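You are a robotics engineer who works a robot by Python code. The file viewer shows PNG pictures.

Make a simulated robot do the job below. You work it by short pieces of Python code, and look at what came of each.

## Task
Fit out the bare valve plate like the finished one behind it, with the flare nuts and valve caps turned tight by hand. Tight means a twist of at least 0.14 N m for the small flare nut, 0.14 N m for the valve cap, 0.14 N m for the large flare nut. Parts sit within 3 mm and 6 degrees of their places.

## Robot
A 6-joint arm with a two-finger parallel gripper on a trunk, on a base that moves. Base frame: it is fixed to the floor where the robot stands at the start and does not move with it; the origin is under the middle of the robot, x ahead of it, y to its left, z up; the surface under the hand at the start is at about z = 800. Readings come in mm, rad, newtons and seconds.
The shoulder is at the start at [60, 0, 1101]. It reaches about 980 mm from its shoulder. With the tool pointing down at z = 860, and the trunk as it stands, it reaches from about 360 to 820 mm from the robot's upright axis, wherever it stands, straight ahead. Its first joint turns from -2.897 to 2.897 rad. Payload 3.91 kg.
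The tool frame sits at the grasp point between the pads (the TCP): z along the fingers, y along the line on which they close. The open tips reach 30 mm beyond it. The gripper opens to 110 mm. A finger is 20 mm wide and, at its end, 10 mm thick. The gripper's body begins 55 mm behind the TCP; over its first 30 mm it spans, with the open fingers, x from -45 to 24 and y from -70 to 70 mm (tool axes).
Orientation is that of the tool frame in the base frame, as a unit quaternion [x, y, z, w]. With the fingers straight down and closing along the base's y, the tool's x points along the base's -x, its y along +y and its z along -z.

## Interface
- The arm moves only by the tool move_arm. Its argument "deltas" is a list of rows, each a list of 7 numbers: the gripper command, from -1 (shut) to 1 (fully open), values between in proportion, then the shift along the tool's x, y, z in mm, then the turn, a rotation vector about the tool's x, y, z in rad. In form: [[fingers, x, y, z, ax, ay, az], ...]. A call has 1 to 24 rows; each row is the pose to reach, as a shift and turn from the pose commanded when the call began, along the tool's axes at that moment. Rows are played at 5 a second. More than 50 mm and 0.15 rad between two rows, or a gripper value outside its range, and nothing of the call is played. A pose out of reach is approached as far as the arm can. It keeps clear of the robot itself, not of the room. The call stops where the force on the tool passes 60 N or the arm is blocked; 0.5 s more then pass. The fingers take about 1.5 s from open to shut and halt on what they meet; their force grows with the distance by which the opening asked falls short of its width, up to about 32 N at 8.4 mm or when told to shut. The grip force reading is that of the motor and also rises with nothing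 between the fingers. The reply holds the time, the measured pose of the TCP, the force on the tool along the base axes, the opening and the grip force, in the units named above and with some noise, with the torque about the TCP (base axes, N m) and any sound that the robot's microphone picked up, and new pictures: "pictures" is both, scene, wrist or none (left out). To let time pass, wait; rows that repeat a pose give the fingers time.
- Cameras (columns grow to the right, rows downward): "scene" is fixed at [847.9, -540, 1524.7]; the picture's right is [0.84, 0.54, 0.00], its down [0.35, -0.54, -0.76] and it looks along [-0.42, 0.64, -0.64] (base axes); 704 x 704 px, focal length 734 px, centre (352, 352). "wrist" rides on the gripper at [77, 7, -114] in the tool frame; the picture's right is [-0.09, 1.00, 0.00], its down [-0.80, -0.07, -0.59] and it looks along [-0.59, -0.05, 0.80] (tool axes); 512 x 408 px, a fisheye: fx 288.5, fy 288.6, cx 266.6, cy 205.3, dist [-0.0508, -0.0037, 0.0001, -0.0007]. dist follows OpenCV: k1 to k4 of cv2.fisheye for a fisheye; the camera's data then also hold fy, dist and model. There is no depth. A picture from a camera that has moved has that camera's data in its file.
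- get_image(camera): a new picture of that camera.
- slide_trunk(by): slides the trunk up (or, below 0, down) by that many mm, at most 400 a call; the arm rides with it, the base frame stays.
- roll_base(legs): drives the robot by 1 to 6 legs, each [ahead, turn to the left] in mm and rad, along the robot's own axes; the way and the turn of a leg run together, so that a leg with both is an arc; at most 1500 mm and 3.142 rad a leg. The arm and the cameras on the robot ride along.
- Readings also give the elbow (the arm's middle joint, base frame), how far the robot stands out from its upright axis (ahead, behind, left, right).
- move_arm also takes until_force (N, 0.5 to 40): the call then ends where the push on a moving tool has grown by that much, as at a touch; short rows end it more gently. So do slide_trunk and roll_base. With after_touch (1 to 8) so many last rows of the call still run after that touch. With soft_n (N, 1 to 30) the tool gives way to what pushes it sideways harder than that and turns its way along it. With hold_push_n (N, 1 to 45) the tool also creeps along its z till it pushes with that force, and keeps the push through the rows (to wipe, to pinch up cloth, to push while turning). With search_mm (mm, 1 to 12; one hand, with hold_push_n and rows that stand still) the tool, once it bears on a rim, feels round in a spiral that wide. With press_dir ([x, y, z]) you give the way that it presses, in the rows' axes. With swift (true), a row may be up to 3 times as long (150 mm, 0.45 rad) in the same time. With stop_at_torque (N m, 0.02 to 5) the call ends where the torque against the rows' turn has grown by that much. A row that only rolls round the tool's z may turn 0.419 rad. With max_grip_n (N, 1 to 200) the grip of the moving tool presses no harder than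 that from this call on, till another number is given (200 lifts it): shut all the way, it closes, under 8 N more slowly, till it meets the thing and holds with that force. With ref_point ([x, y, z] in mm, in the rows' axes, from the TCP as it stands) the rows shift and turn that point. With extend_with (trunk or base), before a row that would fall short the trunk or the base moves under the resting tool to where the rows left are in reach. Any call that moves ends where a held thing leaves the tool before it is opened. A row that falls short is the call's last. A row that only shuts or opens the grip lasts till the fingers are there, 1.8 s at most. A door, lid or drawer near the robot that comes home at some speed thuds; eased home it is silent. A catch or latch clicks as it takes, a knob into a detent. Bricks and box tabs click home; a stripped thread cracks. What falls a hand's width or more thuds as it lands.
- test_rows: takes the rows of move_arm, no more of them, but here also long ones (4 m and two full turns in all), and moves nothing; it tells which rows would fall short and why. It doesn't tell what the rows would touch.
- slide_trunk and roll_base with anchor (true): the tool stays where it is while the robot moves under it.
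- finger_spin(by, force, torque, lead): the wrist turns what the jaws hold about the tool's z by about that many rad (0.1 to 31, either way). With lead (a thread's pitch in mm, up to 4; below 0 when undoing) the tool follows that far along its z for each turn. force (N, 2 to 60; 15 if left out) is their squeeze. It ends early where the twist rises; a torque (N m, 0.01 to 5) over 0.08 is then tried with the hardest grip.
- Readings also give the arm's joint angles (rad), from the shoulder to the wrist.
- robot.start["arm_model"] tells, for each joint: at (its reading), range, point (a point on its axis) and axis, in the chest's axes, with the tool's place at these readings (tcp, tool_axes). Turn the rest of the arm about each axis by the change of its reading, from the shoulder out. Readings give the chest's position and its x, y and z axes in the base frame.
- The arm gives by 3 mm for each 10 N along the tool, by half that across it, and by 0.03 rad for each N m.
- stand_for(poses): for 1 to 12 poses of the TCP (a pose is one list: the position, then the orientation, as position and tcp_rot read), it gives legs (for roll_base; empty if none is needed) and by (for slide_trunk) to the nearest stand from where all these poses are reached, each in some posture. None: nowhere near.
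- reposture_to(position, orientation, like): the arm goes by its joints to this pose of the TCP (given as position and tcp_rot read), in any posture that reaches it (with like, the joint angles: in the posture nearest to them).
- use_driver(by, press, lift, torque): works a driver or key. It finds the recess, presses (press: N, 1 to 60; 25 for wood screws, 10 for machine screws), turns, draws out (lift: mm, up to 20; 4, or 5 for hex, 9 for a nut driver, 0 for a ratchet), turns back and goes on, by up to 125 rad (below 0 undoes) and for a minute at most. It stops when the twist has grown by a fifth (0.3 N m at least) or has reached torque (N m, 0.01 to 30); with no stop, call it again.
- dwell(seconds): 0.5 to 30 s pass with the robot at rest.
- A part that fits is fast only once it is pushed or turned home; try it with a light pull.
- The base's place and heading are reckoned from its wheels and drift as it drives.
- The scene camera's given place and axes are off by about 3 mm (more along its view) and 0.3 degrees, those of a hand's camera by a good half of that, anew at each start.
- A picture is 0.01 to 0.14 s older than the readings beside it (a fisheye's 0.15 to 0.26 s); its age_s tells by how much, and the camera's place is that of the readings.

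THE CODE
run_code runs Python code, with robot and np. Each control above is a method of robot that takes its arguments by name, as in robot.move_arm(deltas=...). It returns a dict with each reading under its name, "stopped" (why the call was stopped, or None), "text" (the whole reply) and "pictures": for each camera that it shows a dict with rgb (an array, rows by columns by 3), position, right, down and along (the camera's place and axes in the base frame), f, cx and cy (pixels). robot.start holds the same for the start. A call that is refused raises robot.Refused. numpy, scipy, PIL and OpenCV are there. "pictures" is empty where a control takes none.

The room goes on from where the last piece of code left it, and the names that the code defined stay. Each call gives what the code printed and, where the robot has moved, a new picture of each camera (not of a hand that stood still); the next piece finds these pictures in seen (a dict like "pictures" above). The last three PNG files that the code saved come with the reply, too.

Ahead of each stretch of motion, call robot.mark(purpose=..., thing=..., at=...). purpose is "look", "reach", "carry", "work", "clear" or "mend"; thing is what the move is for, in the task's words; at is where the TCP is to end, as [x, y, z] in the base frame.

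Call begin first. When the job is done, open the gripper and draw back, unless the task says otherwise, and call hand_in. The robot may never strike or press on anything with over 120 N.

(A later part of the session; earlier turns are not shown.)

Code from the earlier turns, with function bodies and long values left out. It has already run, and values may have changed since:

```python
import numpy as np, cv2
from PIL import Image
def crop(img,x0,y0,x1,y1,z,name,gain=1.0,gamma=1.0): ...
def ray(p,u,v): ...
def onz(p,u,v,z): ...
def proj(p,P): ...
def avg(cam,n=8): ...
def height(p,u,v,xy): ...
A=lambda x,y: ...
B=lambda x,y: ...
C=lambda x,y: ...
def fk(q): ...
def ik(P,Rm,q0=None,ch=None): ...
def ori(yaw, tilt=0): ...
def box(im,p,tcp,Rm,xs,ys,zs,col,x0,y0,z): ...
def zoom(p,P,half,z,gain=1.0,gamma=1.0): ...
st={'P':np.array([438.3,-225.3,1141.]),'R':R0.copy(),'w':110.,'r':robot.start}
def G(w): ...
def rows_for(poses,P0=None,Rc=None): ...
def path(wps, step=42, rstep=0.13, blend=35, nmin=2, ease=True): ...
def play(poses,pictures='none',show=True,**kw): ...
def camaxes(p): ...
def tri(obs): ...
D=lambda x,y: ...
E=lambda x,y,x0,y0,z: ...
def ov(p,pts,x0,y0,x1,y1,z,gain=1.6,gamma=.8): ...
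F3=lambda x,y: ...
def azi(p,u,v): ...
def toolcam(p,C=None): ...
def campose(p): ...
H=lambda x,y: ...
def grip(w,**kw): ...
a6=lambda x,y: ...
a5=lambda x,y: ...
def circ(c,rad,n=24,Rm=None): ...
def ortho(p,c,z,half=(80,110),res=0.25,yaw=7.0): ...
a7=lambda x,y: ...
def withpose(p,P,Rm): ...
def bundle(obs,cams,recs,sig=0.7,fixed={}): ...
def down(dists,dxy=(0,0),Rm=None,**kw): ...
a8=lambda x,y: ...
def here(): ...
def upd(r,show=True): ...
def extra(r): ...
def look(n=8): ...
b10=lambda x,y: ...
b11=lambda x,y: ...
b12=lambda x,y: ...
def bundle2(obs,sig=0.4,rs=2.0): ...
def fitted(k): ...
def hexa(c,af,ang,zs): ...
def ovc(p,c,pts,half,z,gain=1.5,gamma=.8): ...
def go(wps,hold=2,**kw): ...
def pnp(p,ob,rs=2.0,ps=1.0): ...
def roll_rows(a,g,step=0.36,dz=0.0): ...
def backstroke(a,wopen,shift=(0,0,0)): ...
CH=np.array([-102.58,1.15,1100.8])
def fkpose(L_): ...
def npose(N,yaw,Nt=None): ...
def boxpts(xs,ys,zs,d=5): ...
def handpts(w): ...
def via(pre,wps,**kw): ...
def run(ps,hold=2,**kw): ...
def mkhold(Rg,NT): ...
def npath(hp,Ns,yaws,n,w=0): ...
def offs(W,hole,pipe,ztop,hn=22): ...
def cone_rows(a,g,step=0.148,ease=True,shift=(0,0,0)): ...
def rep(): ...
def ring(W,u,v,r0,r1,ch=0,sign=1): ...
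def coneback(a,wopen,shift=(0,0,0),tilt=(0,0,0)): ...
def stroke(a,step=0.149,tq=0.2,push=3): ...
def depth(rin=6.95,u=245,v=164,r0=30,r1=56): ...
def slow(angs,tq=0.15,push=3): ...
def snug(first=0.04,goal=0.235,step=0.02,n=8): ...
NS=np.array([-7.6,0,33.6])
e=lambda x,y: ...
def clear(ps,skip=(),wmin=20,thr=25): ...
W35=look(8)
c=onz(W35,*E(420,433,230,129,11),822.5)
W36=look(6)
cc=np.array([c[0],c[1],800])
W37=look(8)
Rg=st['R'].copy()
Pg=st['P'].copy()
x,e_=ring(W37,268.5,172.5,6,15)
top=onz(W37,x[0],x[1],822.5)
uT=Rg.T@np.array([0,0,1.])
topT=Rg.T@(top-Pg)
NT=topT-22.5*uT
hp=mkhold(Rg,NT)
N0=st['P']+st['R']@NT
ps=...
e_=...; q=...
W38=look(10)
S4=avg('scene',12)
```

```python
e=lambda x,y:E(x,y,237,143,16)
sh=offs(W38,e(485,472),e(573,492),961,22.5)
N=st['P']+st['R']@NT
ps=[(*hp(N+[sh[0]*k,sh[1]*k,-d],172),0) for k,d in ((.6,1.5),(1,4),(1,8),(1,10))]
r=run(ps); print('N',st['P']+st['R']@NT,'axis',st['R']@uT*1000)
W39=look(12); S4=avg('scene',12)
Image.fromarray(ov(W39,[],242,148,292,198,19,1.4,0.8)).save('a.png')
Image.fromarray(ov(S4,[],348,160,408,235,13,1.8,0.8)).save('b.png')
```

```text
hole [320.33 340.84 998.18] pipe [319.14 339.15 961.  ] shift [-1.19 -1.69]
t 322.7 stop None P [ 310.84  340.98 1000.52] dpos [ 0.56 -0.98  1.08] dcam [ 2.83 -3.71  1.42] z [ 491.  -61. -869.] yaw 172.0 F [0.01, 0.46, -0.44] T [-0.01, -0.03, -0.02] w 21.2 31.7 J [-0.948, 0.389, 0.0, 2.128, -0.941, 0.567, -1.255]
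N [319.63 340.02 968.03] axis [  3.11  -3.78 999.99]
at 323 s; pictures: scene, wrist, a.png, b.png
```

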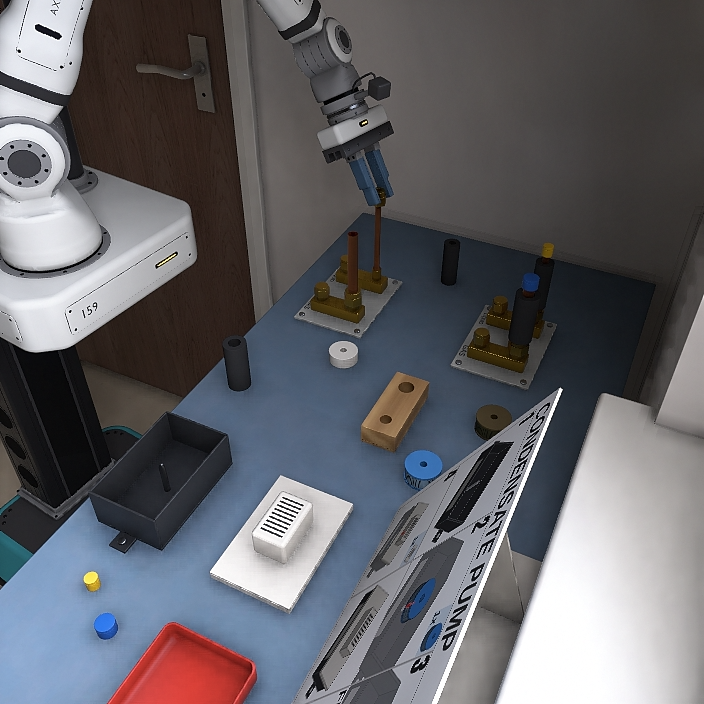

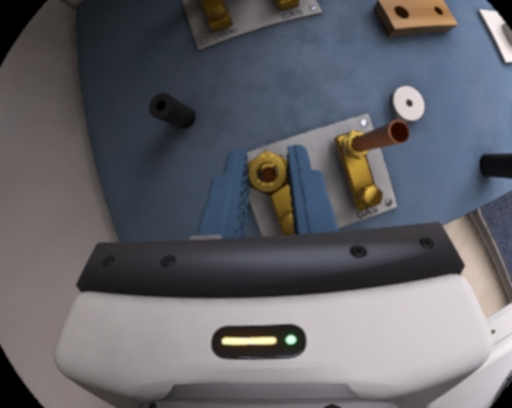

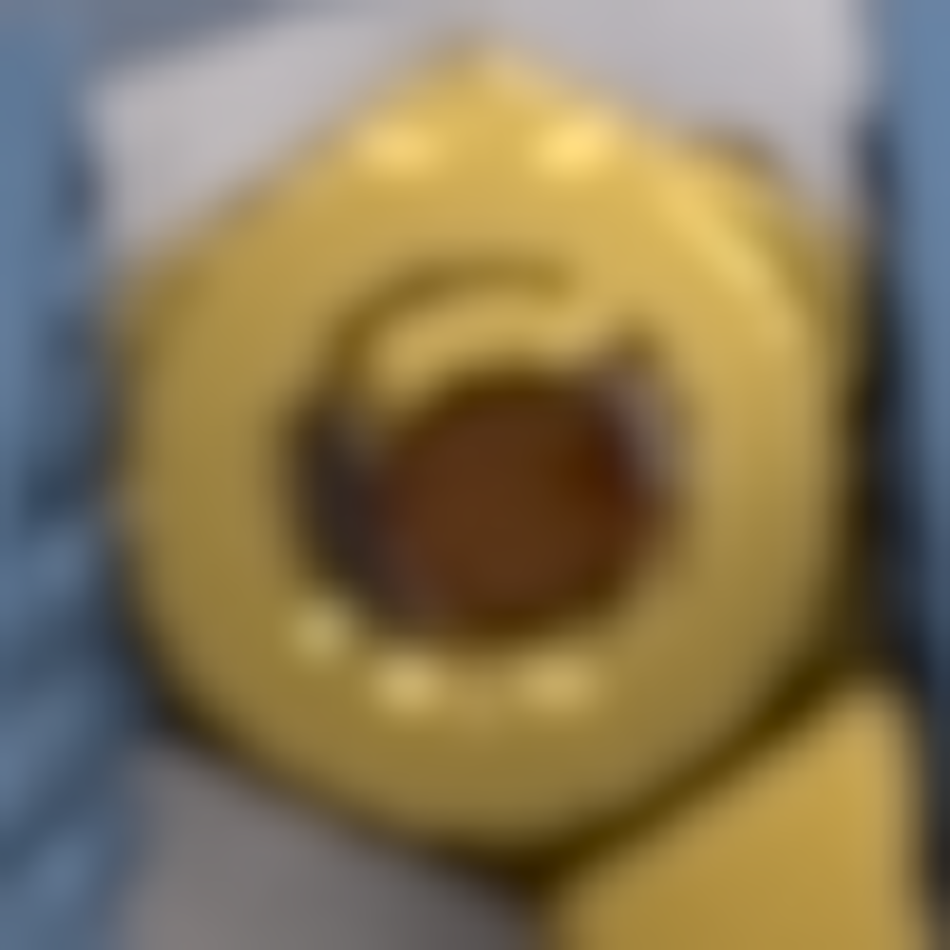

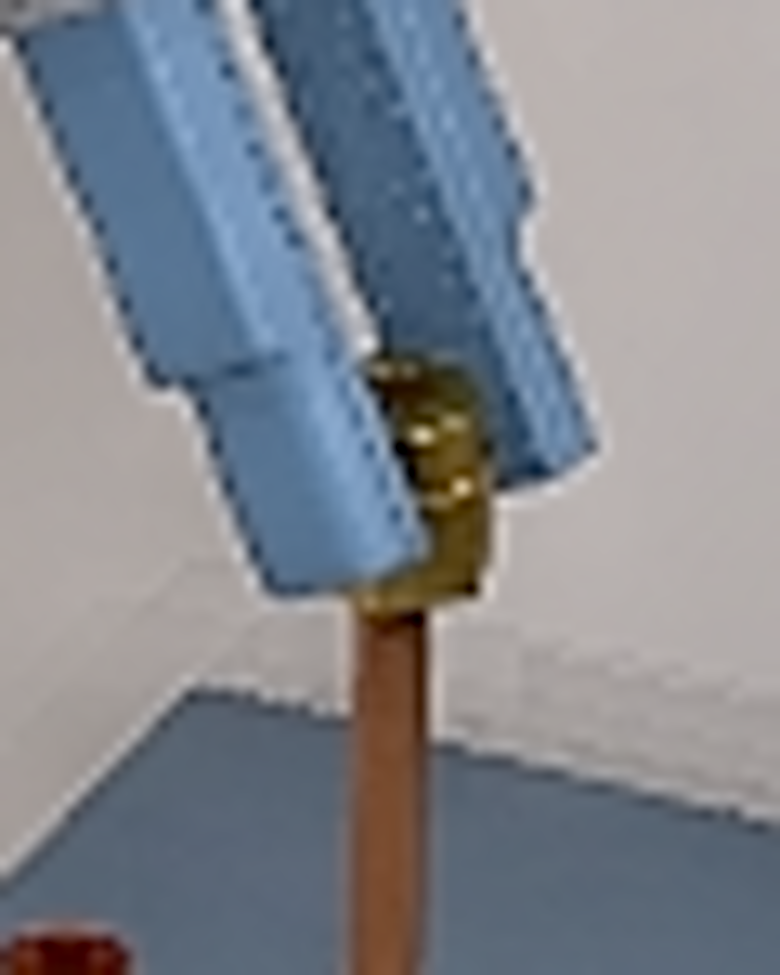

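```python
e=lambda x,y:E(x,y,242,148,19)
N=st['P']+st['R']@NT
top=onz(W39,*e(483,458),N[2]+22.5); topT=st['R'].T@(top-st['P']); NT=topT-22.5*uT; print(NT); hp=mkhold(Rg,NT)
sh=offs(W39,e(483,458),e(512,497),961,22.5)
r=down([1.5,4,7,10,12.5,13.5,13.5,13.5],sh*0.9,until_force=2); print('N',st['P']+st['R']@NT,'axis',st['R']@uT*1000)
W39=look(12)
Image.fromarray(ov(W39,[],242,148,292,198,19,1.6,0.7)).save('a.png')
```

```text
[-7.82  0.13 32.93]
hole [320.32 339.73 990.53] pipe [319.09 340.62 961.  ] shift [-1.23  0.89]
t 324.5 stop None P [309.46 339.74 985.41] dpos [ 0.84 -0.74  0.89] dcam [ 1.12 -1.67  1.62] z [ 490.  -63. -870.] yaw 172.0 F [0.26, 0.14, -0.26] T [0.0, 0.01, 0.03] w 21.2 32.1 J [-0.949, 0.417, 0.0, 2.14, -0.991, 0.546, -1.194]
N [318.84 338.54 952.91] axis [  4.14  -2.61 999.99]
at 325 s; pictures: scene, wrist, a.png
```

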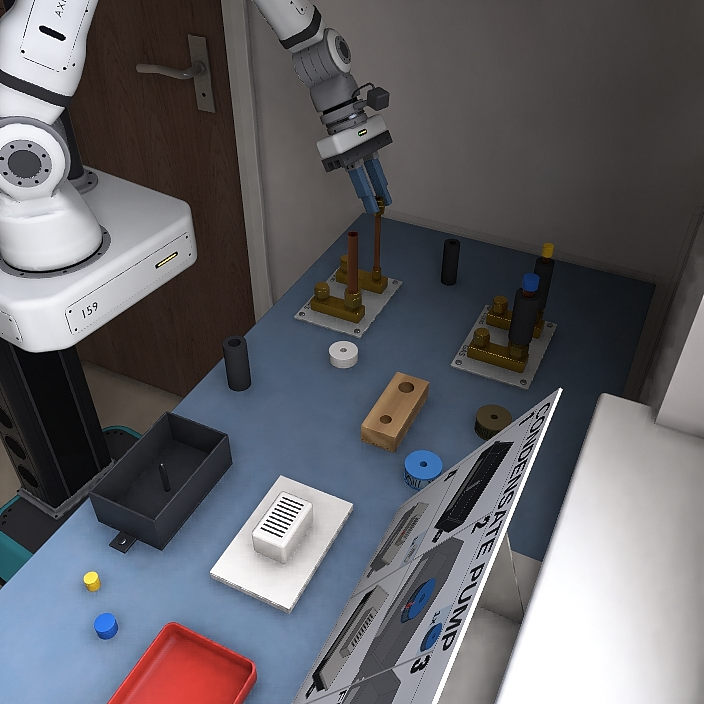

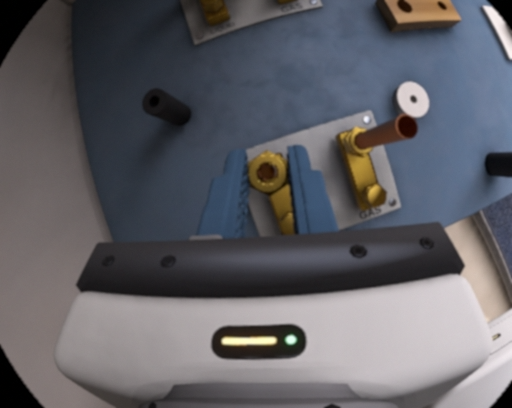

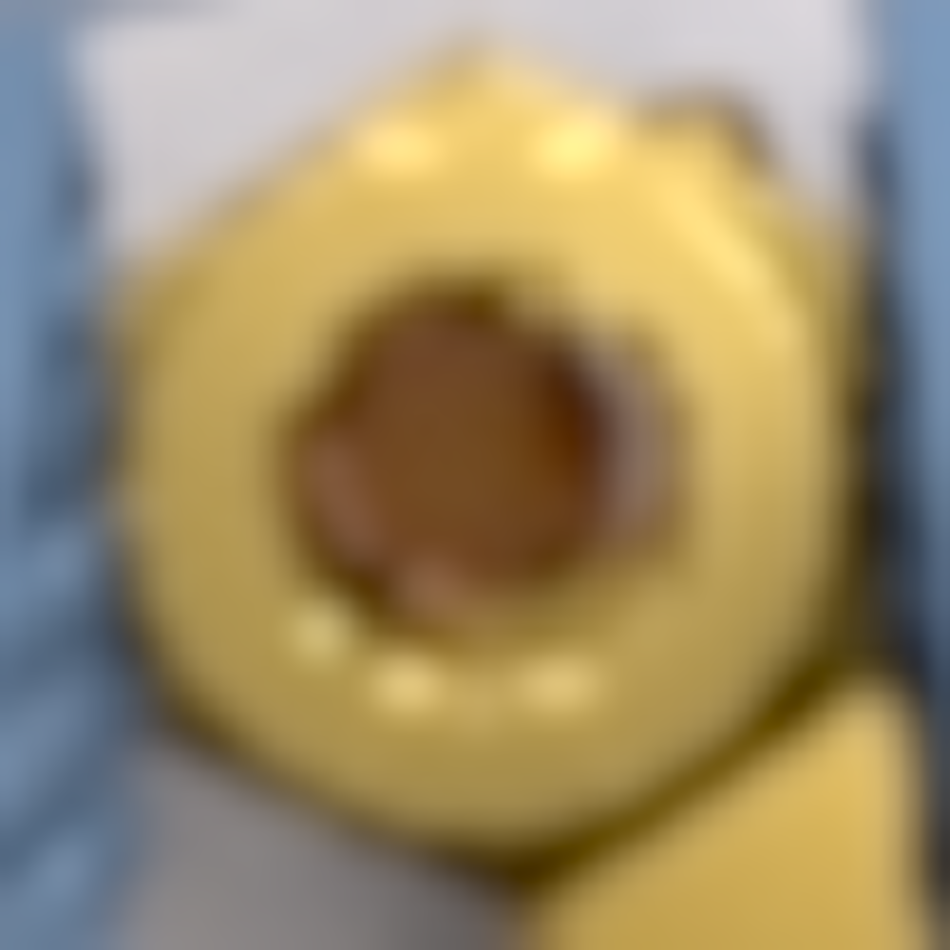

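```python
sh=offs(W39,e(483,458),e(467,448),961,22.5)
P=st['P'].copy(); Rm=st['R'].copy()
r=run([(P+[sh[0],sh[1],-0.5],Rm,0)],hold=3); print('N',st['P']+st['R']@NT,'axis',st['R']@uT*1000)
W39=look(12)
Image.fromarray(ov(W39,[],242,148,292,198,19,1.6,0.7)).save('a.png')
```

```text
hole [318.93 338.48 975.41] pipe [319.4  339.61 961.  ] shift [0.47 1.13]
t 325.4 stop None P [309.7  341.23 985.76] dpos [ 0.3  -0.73  0.74] dcam [ 2.38 -2.51  1.36] z [ 490.  -64. -869.] yaw 171.9 F [-0.19, -0.01, -0.68] T [0.01, 0.0, 0.0] w 21.2 32.8 J [-0.951, 0.419, 0.0, 2.135, -0.986, 0.55, -1.197]
N [319.08 339.98 953.27] axis [  3.85  -1.79 999.99]
at 325 s; pictures: scene, wrist, a.png
```

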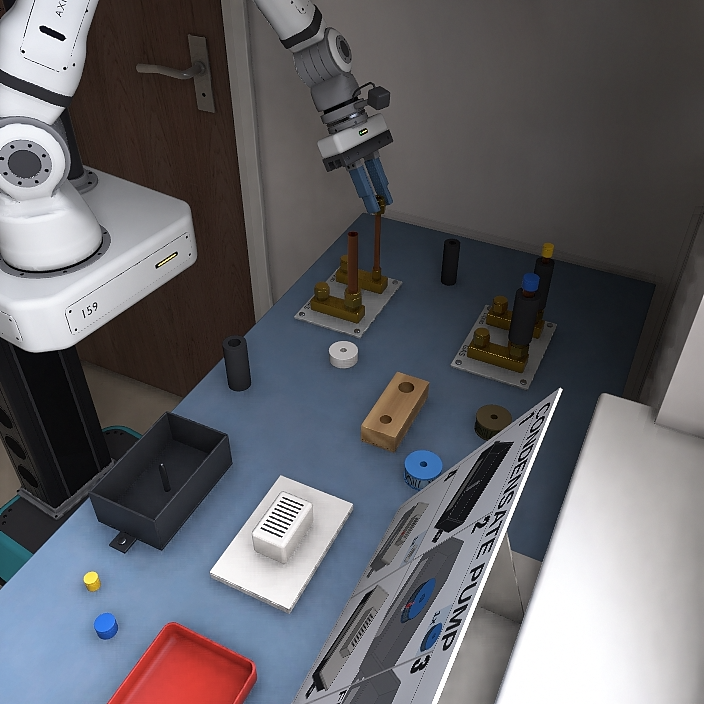

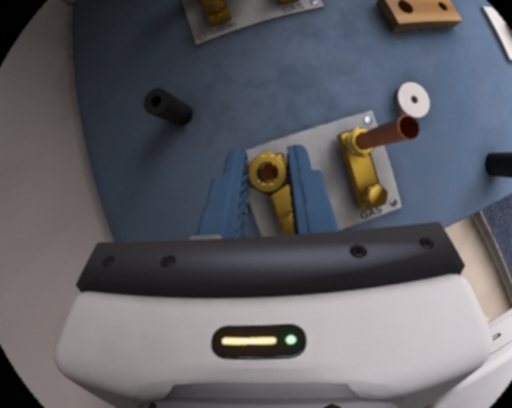

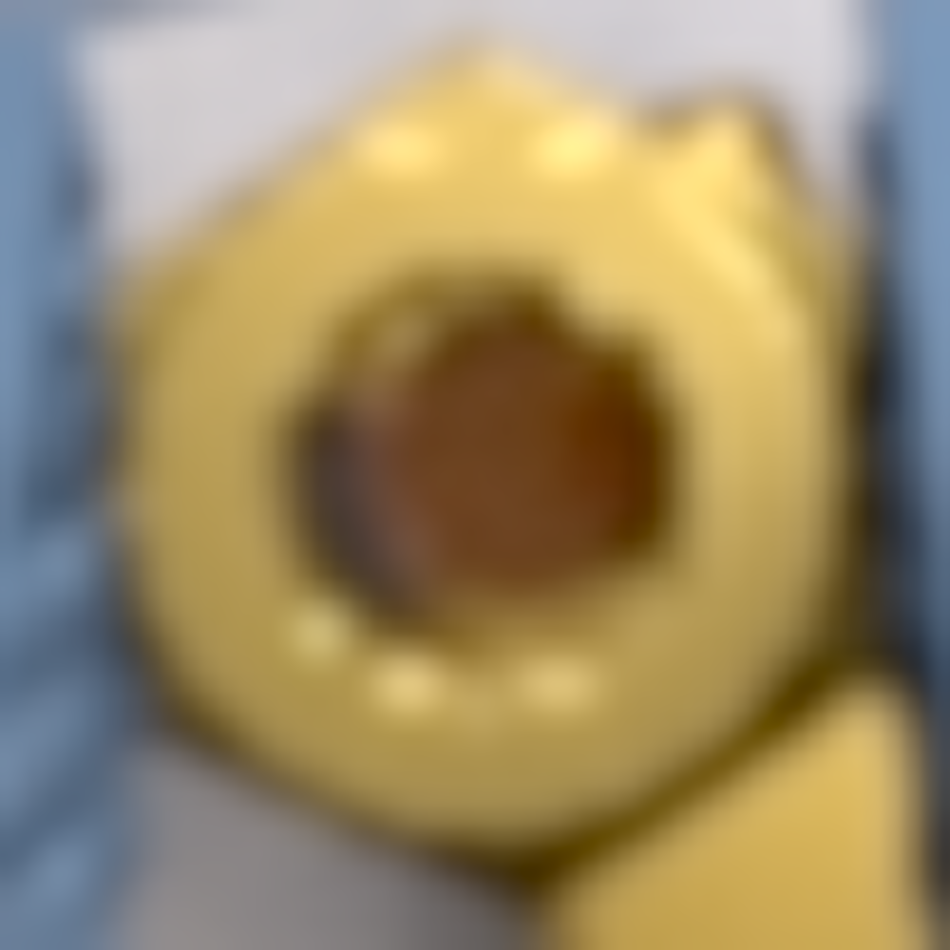

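```python
r=down([1.2,2.6,4,5.5,7,8.5,10,12,14,17,21,26,31,36],(0,-0.15),until_force=1.8); extra(r); print('N',st['P']+st['R']@NT,'axis',st['R']@uT*1000)
W40=look(6); S4=avg('scene',8)
Image.fromarray(ov(W40,[],242,148,292,198,19,1.6,0.7)).save('a.png')
Image.fromarray(ov(S4,[],345,185,405,295,9,1.8,0.8)).save('b.png')
```

```text
t 327.2 stop stopped in row 7: the force on the tool changed by as much as was asked; the commanded pose now lies on the row's line, as far along as the tool got P [308.88 343.4  978.36] dpos [ 0.62 -1.5   0.14] dcam [ 0.62 -2.02  2.78] z [ 490.  -62. -870.] yaw 172.1 F [0.2, -0.2, 0.8] T [-0.01, 0.0, -0.02] w 21.2 32.3 J [-0.955, 0.436, 0.0, 2.135, -1.009, 0.541, -1.169]
stopped in row 7: the force on the tool changed by as much as was asked; the commanded pose now lies on the row's line, as far along as the tool got
N [318.26 342.19 945.87] axis [  4.01  -1.98 999.99]
at 327 s; pictures: scene, wrist, a.png, b.png
```

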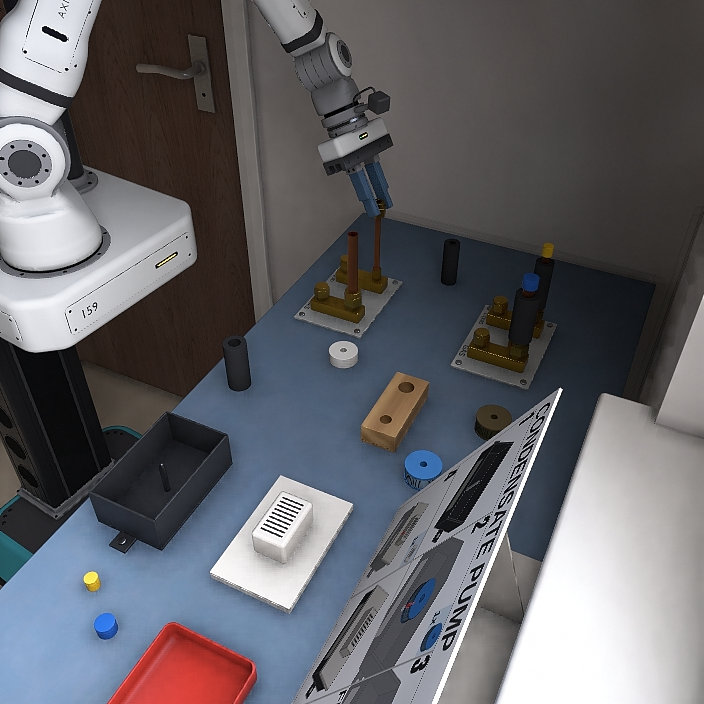

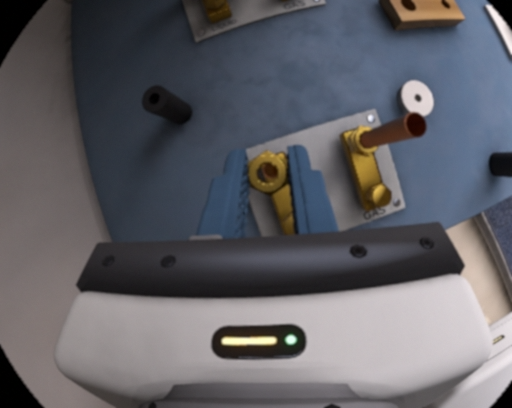

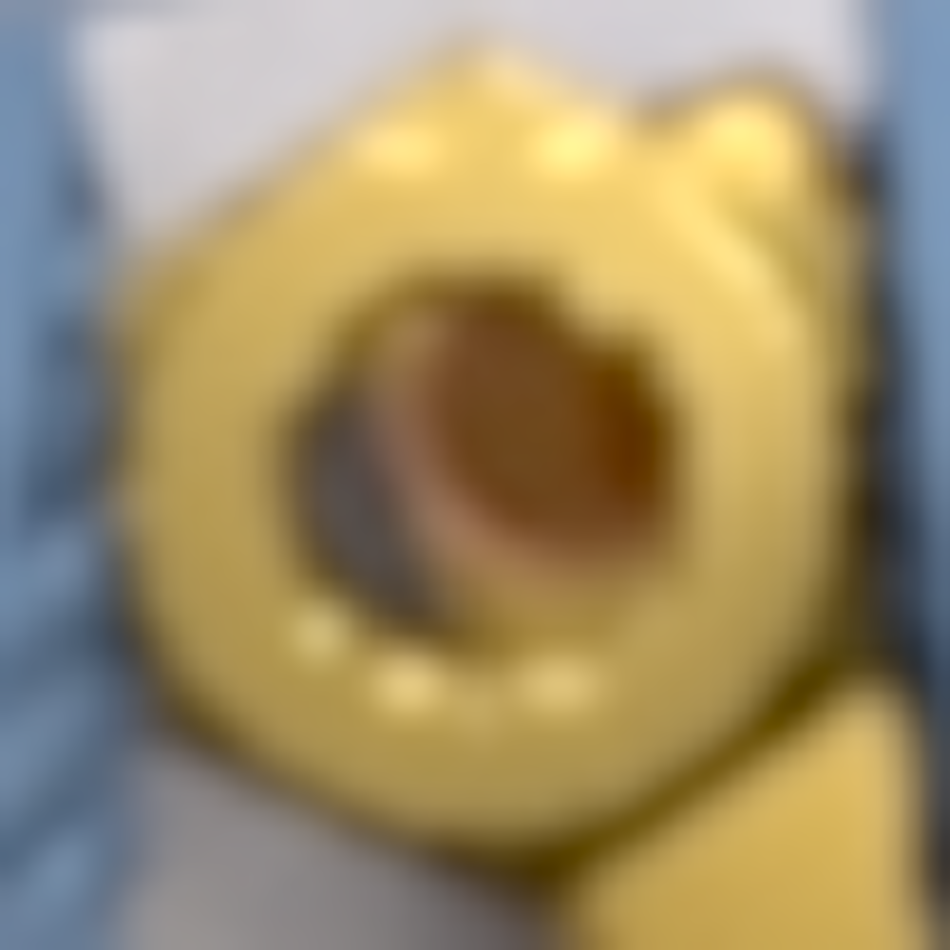

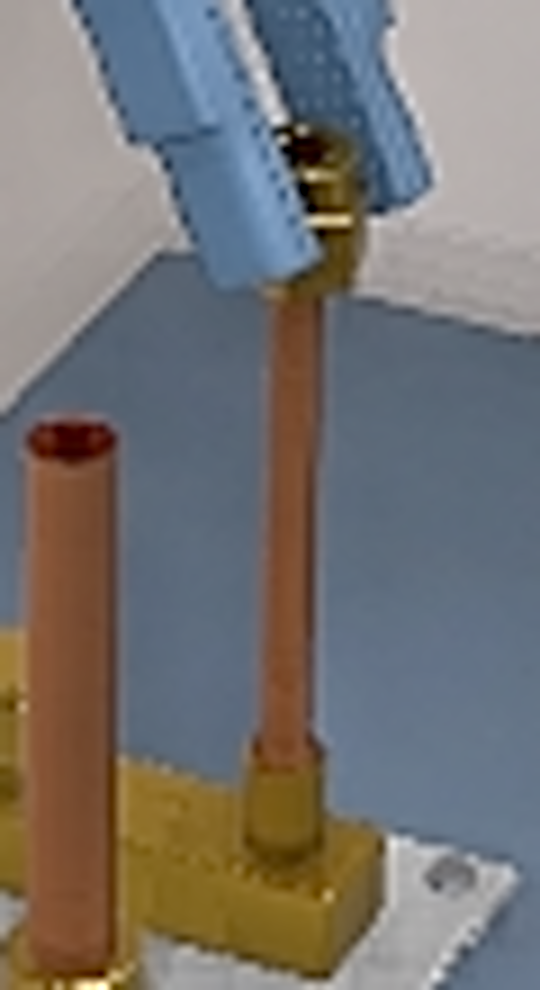

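```python
sh=offs(W40,e(483,458),e(558,412),961,22.5)
robot.mark(purpose='mend',thing='small flare nut',at=(st['P']+[sh[0],sh[1],1.5]).tolist())
P=st['P'].copy(); Rm=st['R'].copy()
r=run([(P+[0,0,1.5],Rm,0),(P+[sh[0]*.9,sh[1]*.9,1.5],Rm,0)],hold=3); print('N',st['P']+st['R']@NT,'axis',st['R']@uT*1000)
W39=look(12)
Image.fromarray(ov(W39,[],242,148,292,198,19,1.6,0.7)).save('a.png')
```

```text
hole [318.35 342.14 968.37] pipe [319.21 340.17 961.  ] shift [ 0.86 -1.97]
t 328.3 stop None P [309.95 340.11 980.72] dpos [-1.25 -1.21 -0.22] dcam [ 1.72 -1.79  1.82] z [ 490.  -63. -869.] yaw 171.9 F [-0.08, -0.19, -0.96] T [-0.02, 0.0, 0.0] w 21.2 32.1 J [-0.949, 0.428, 0.0, 2.14, -1.007, 0.541, -1.175]
N [319.34 338.88 948.23] axis [  3.52  -2.13 999.99]
at 328 s; pictures: scene, wrist, a.png
```

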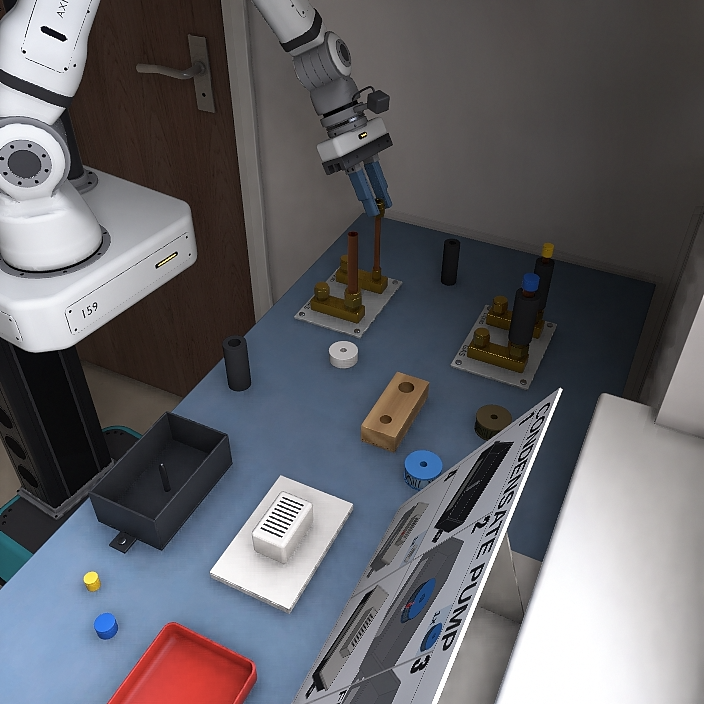

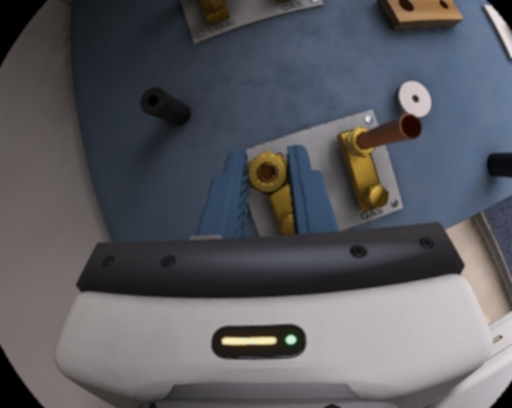

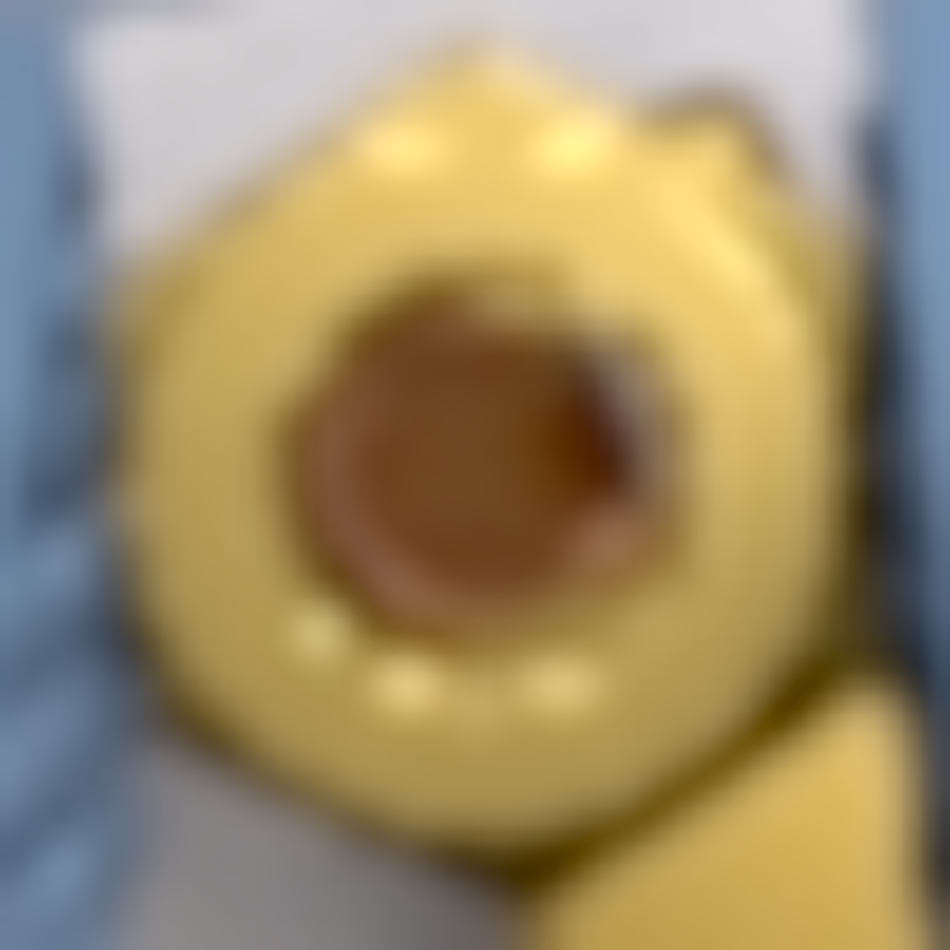

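```python
robot.mark(purpose='carry',thing='small flare nut',at=hp([319.4,339.6,841],172)[0].tolist())
r=down([1.5,3,4.5,6,8,11,15,20,25,30],(0,0),until_force=1.8); extra(r); print('N',st['P']+st['R']@NT,'axis',st['R']@uT*1000)
W40=look(6); S4=avg('scene',8)
Image.fromarray(ov(W40,[],242,148,292,198,19,1.6,0.7)).save('a.png')
Image.fromarray(ov(S4,[],345,185,405,295,9,1.8,0.8)).save('b.png')
```

```text
t 330.7 stop None P [309.69 341.27 950.56] dpos [0.31 0.33 0.54] dcam [ 1.56 -2.17  1.37] z [ 490.  -63. -869.] yaw 172.0 F [0.3, -0.3, 0.9] T [0.0, 0.01, 0.03] w 21.2 31.7 J [-0.951, 0.494, 0.0, 2.147, -1.117, 0.506, -1.047]

N [319.09 340.04 918.08] axis [  3.52  -1.96 999.99]
at 331 s; pictures: scene, wrist, a.png, b.png
```

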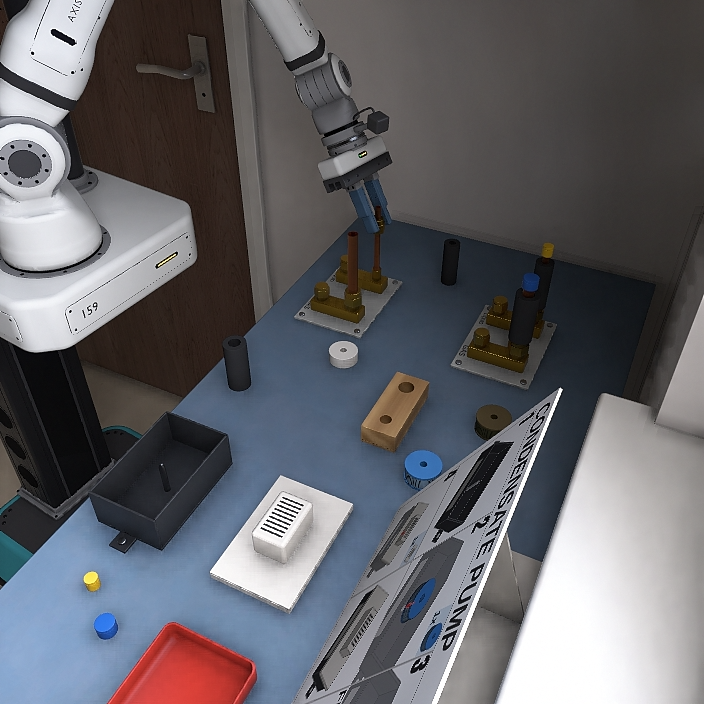

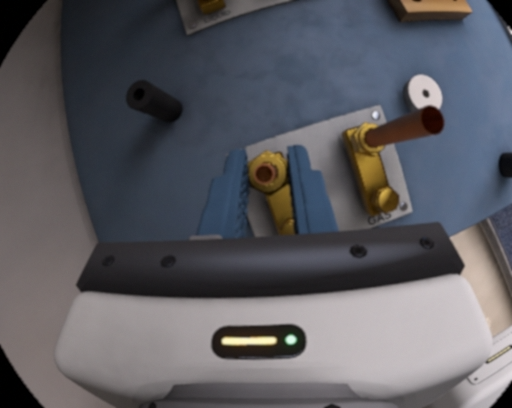

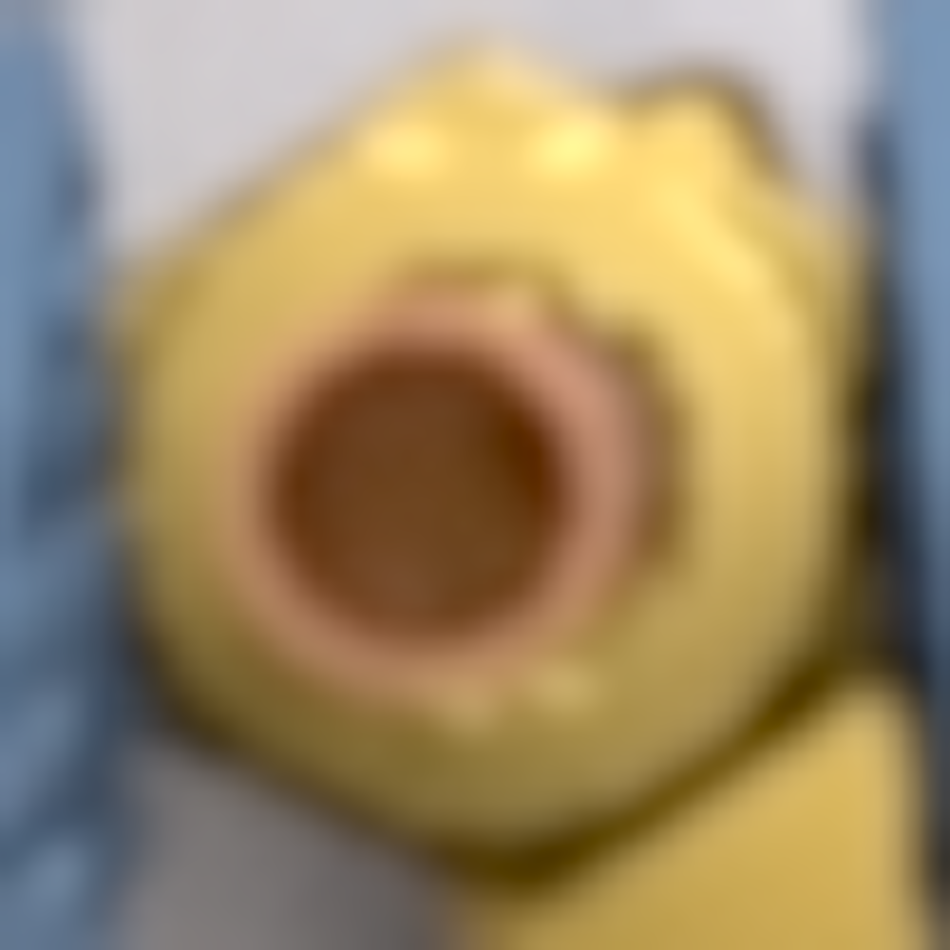

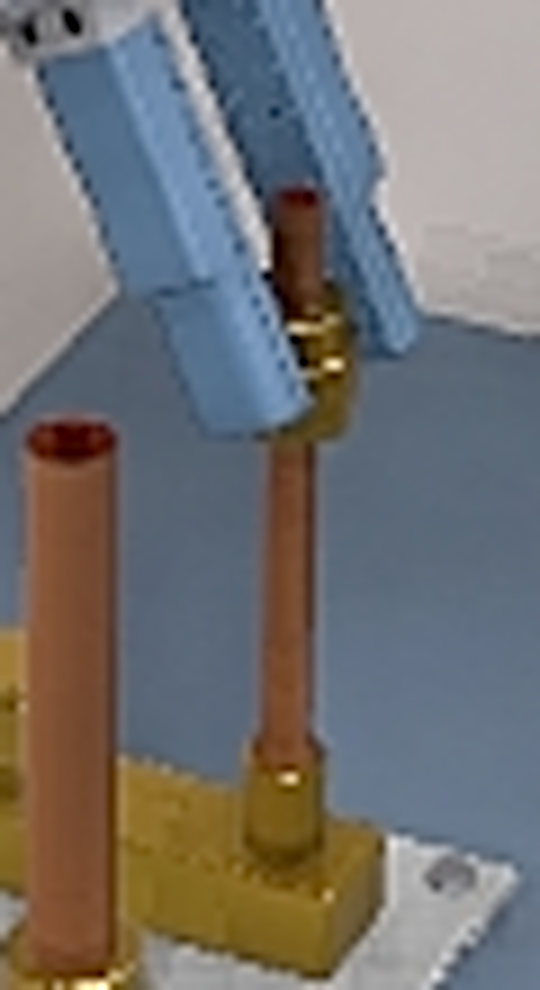

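```python
r=down([10,20,30,40,50,60,66,69.5]+list(np.arange(71,86,1.2)),(-0.4,0.4),until_force=3); extra(r); print('N',st['P']+st['R']@NT,'axis',st['R']@uT*1000)
W41=look(8); S4=avg('scene',12)
Image.fromarray(ov(W41,[],190,110,370,250,6,1.3,0.8)).save('a.png')
Image.fromarray(ov(S4,[],345,195,405,295,10,1.8,0.8)).save('b.png')
```

```text
t 335.0 stop stopped in row 13: the force on the tool changed by as much as was asked; the commanded pose now lies on the row's line, as far along as the tool got P [310.96 340.54 878.86] dpos [-0.46 -0.74 -0.16] dcam [ 1.19 -3.09  0.68] z [ 491.  -63. -869.] yaw 172.0 F [0.4, 0.4, -0.4] T [0.0, 0.02, 0.0] w 21.2 31.8 J [-0.948, 0.661, 0.0, 2.143, -1.422, 0.456, -0.707]
stopped in row 13: the force on the tool changed by as much as was asked; the commanded pose now lies on the row's line, as far along as the tool got
N [320.4  339.34 846.38] axis [  2.23  -2.64 999.99]
at 335 s; pictures: scene, wrist, a.png, b.png
```

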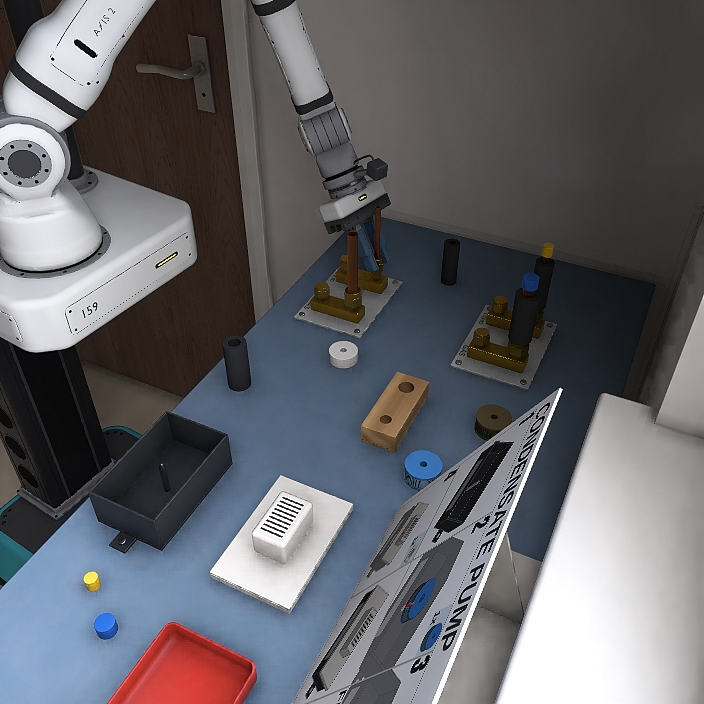

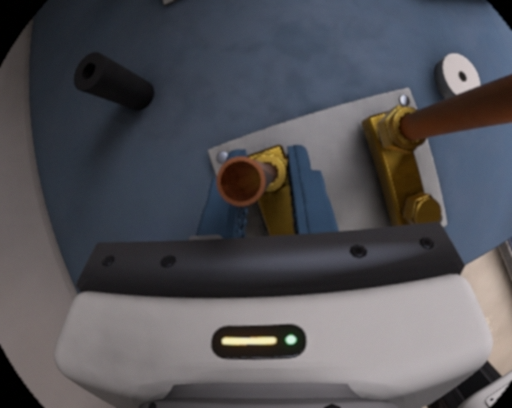

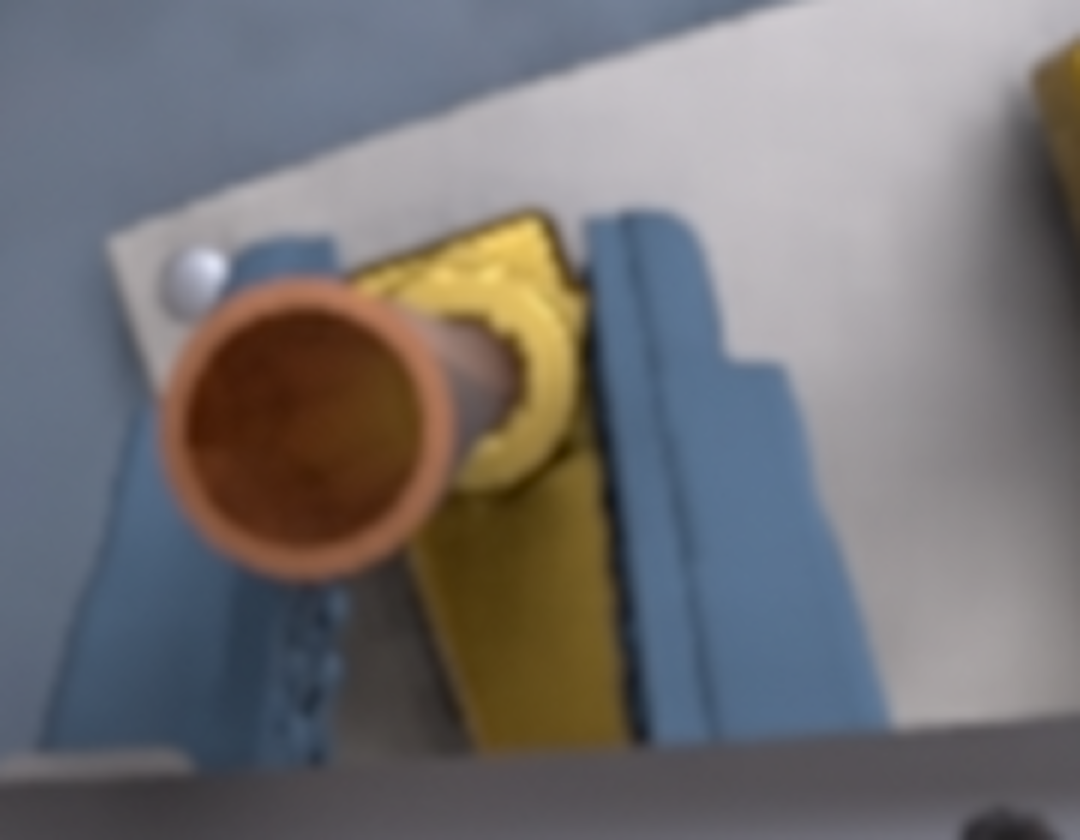

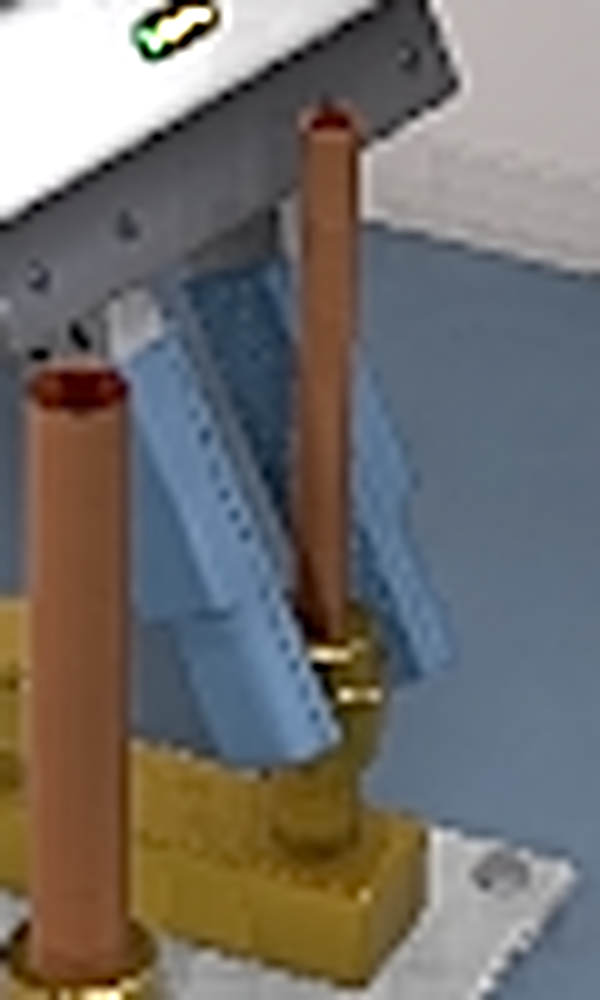

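```python
x,e_=ring(W41,240.7,181.2,15,23); pt=onz(W41,x[0],x[1],961); N=st['P']+st['R']@NT; print(x,pt,pt-N)
robot.mark(purpose='work',thing='small flare nut',at=hp([319.4,339.6,834],172)[0].tolist())
sh=np.clip((pt-N)[:2],-1,1)*0.8
s_=(st['R'].T@np.array([sh[0],sh[1],0])).tolist(); pd=(-uT).tolist()
r=robot.move_arm(deltas=[[-1]+s_+[0,0,0]]*8,hold_push_n=6,press_dir=pd,pictures='none'); upd(r); extra(r); rep()
W42=look(4); x,e_=ring(W42,240.7,181.2,15,25); print(x,onz(W42,x[0],x[1],961))
```

```text
[240.32 180.83  20.05] [319.13 340.   961.  ] [ -1.27   0.66 114.62]
t 336.8 stop None P [310.17 340.8  873.65] dpos [ 0.23 -0.9   0.55] dcam [ 1.36 -2.82  1.7 ] z [ 497.  -66. -865.] yaw 171.9 F [3.9, -1.83, 3.21] T [-0.09, -0.04, 0.0] w 21.2 32.1 J [-0.953, 0.675, 0.0, 2.142, -1.449, 0.463, -0.674]

   N [319.81 339.47 841.24] axis [  -4.    1. 1000.] twist 0.012
[240.19 176.49  21.75] [318.53 339.69 961.  ]
at 337 s; pictures: scene, wrist
```

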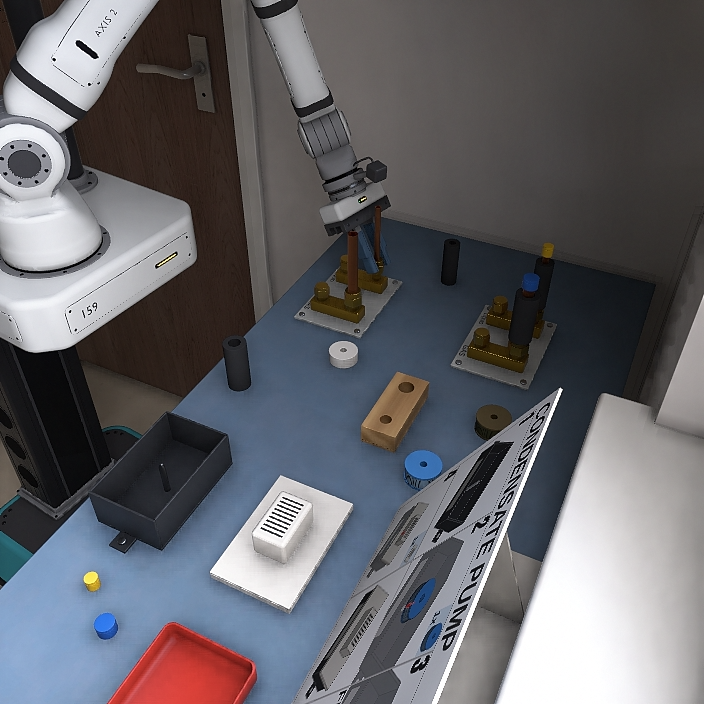

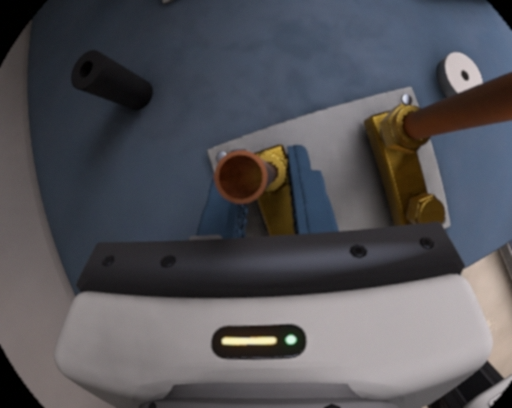

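```python
def depthS():
    W=look(3); x,e_=ring(W,240,174,14,30); print('   pipe top dist %.2f'%(3.8*288.5/x[2]),x,round(e_,2)); return W
depthS()
s_=st['R'].T@np.array([0.5,-0.25,0])
r=robot.move_arm(deltas=cone_rows(np.pi,-1,0.149,True,s_),hold_push_n=5,press_dir=pd,stop_at_torque=0.2,pictures='none'); upd(r); extra(r); rep(); depthS()
```

```text
pipe top dist 50.40 [240.22 176.49  21.75] 0.06
t 341.8 stop None P [328.65 338.51 873.14] dpos [ 1.25 -0.11 -0.04] dcam [ 0.13 -1.04  0.7 ] z [-496.   67. -866.] yaw -8.1 F [-0.4, 0.0, 4.4] T [-0.03, 0.01, 0.03] w 21.2 32.2 J [-0.6, 0.866, 0.0, 1.662, 0.396, 1.054, 0.468]

   N [319.05 339.87 840.72] axis [   3.   -2. 1000.] twist 0.029
   pipe top dist 49.65 [241.35 173.03  22.08] 0.09
at 342 s; pictures: scene, wrist
```

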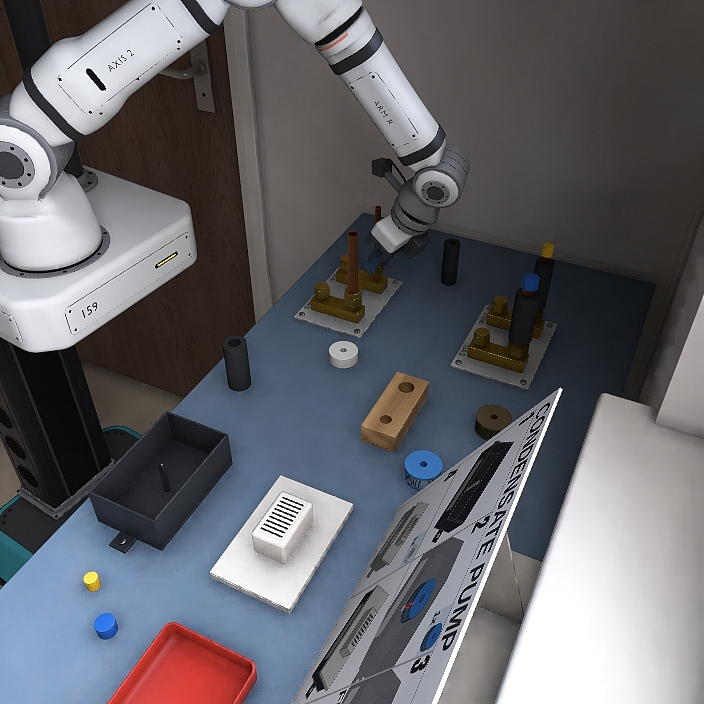

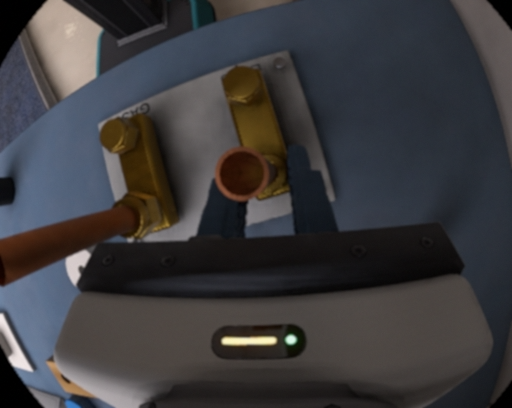

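```python
for i,dz in enumerate((1.3,0.9,0.9)):
    r=coneback(np.pi,34,(0,0,dz)); depthS()
    if r['stopped'] or not 20.3<r['grip_width']<22.3 or np.hypot(*r['wrist_force'][:2])>10: break
    r=stroke(np.pi,tq=0.15); depthS()
    if r['stopped']: break
```

```text
t 348.4 stop None P [309.08 340.62 871.81] dpos [0.72 0.18 1.19] dcam [ 1.44 -2.39  1.65] z [ 496.  -69. -866.] yaw 171.6 F [-0.29, -1.06, 0.17] T [-0.09, 0.04, -0.06] w 20.9 31.9 J [-0.955, 0.679, 0.0, 2.142, -1.449, 0.464, -0.665]
   N [318.69 339.24 839.39] axis [  -3.    1. 1000.] twist -0.049
   pipe top dist 48.54 [238.7  168.41  22.59] 0.1
t 353.4 stop None P [328.97 338.58 870.71] dpos [ 1.43 -0.28 -0.01] dcam [ 2.05 -0.83  1.16] z [-495.   67. -866.] yaw -8.4 F [5.1, -5.0, 4.6] T [-0.05, -0.04, 0.03] w 20.9 32.4 J [-0.6, 0.871, 0.0, 1.66, 0.396, 1.051, 0.473]
   N [319.37 339.89 838.29] axis [   3.    1. 1000.] twist -0.011

   pipe top dist 47.94 [238.04 165.96  22.87] 0.07
t 359.9 stop None P [308.13 341.62 870.3 ] dpos [ 0.67 -2.52 -0.3 ] dcam [ 2.32 -3.1   1.25] z [ 492.  -62. -868.] yaw 171.7 F [0.14, 0.12, -0.51] T [-0.01, 0.02, 0.02] w 21.5 32.1 J [-0.955, 0.681, 0.0, 2.143, -1.459, 0.456, -0.654]
   N [317.61 340.47 837.83] axis [   1.   -6. 1000.] twist 0.019
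   pipe top dist 46.72 [233.75 165.39  23.46] 0.13
t 364.9 stop None P [330.17 338.49 869.3 ] dpos [ 2.23 -0.69  0.2 ] dcam [ 0.96 -1.9   1.93] z [-487.   68. -871.] yaw -8.2 F [8.7, -3.0, 3.5] T [-0.18, -0.28, 0.04] w 21.1 32.1 J [-0.6, 0.871, 0.0, 1.662, 0.394, 1.04, 0.469]
   N [320.89 339.85 836.78] axis [  -7.   -1. 1000.] twist 0.024

   pipe top dist 45.97 [236.41 163.93  23.85] 0.13
t 372.0 stop None P [307.19 341.08 867.53] dpos [ 1.21 -0.38 -0.13] dcam [ 2.07 -2.12  1.26] z [ 494.  -67. -867.] yaw 171.8 F [0.01, 0.16, -0.16] T [0.01, -0.03, 0.04] w 21.2 31.5 J [-0.958, 0.688, 0.0, 2.143, -1.466, 0.461, -0.646]
   N [316.73 339.74 835.09] axis [  -1.    1. 1000.] twist 0.038
   pipe top dist 46.72 [239.28 174.07  23.47] 3.71
t 377.0 stop None P [330.53 338.39 866.83] dpos [ 0.77 -0.39  0.37] dcam [ 1.45 -1.67  1.01] z [-487.   67. -871.] yaw -8.2 F [9.7, -1.9, 4.1] T [-0.02, -0.2, 0.03] w 21.1 32.2 J [-0.6, 0.876, 0.0, 1.66, 0.393, 1.037, 0.469]
   N [321.27 339.71 834.31] axis [  -7.   -0. 1000.] twist 0.025

   pipe top dist 52.56 [237.66 164.64  20.86] 2.1
at 377 s; pictures: scene, wrist
```

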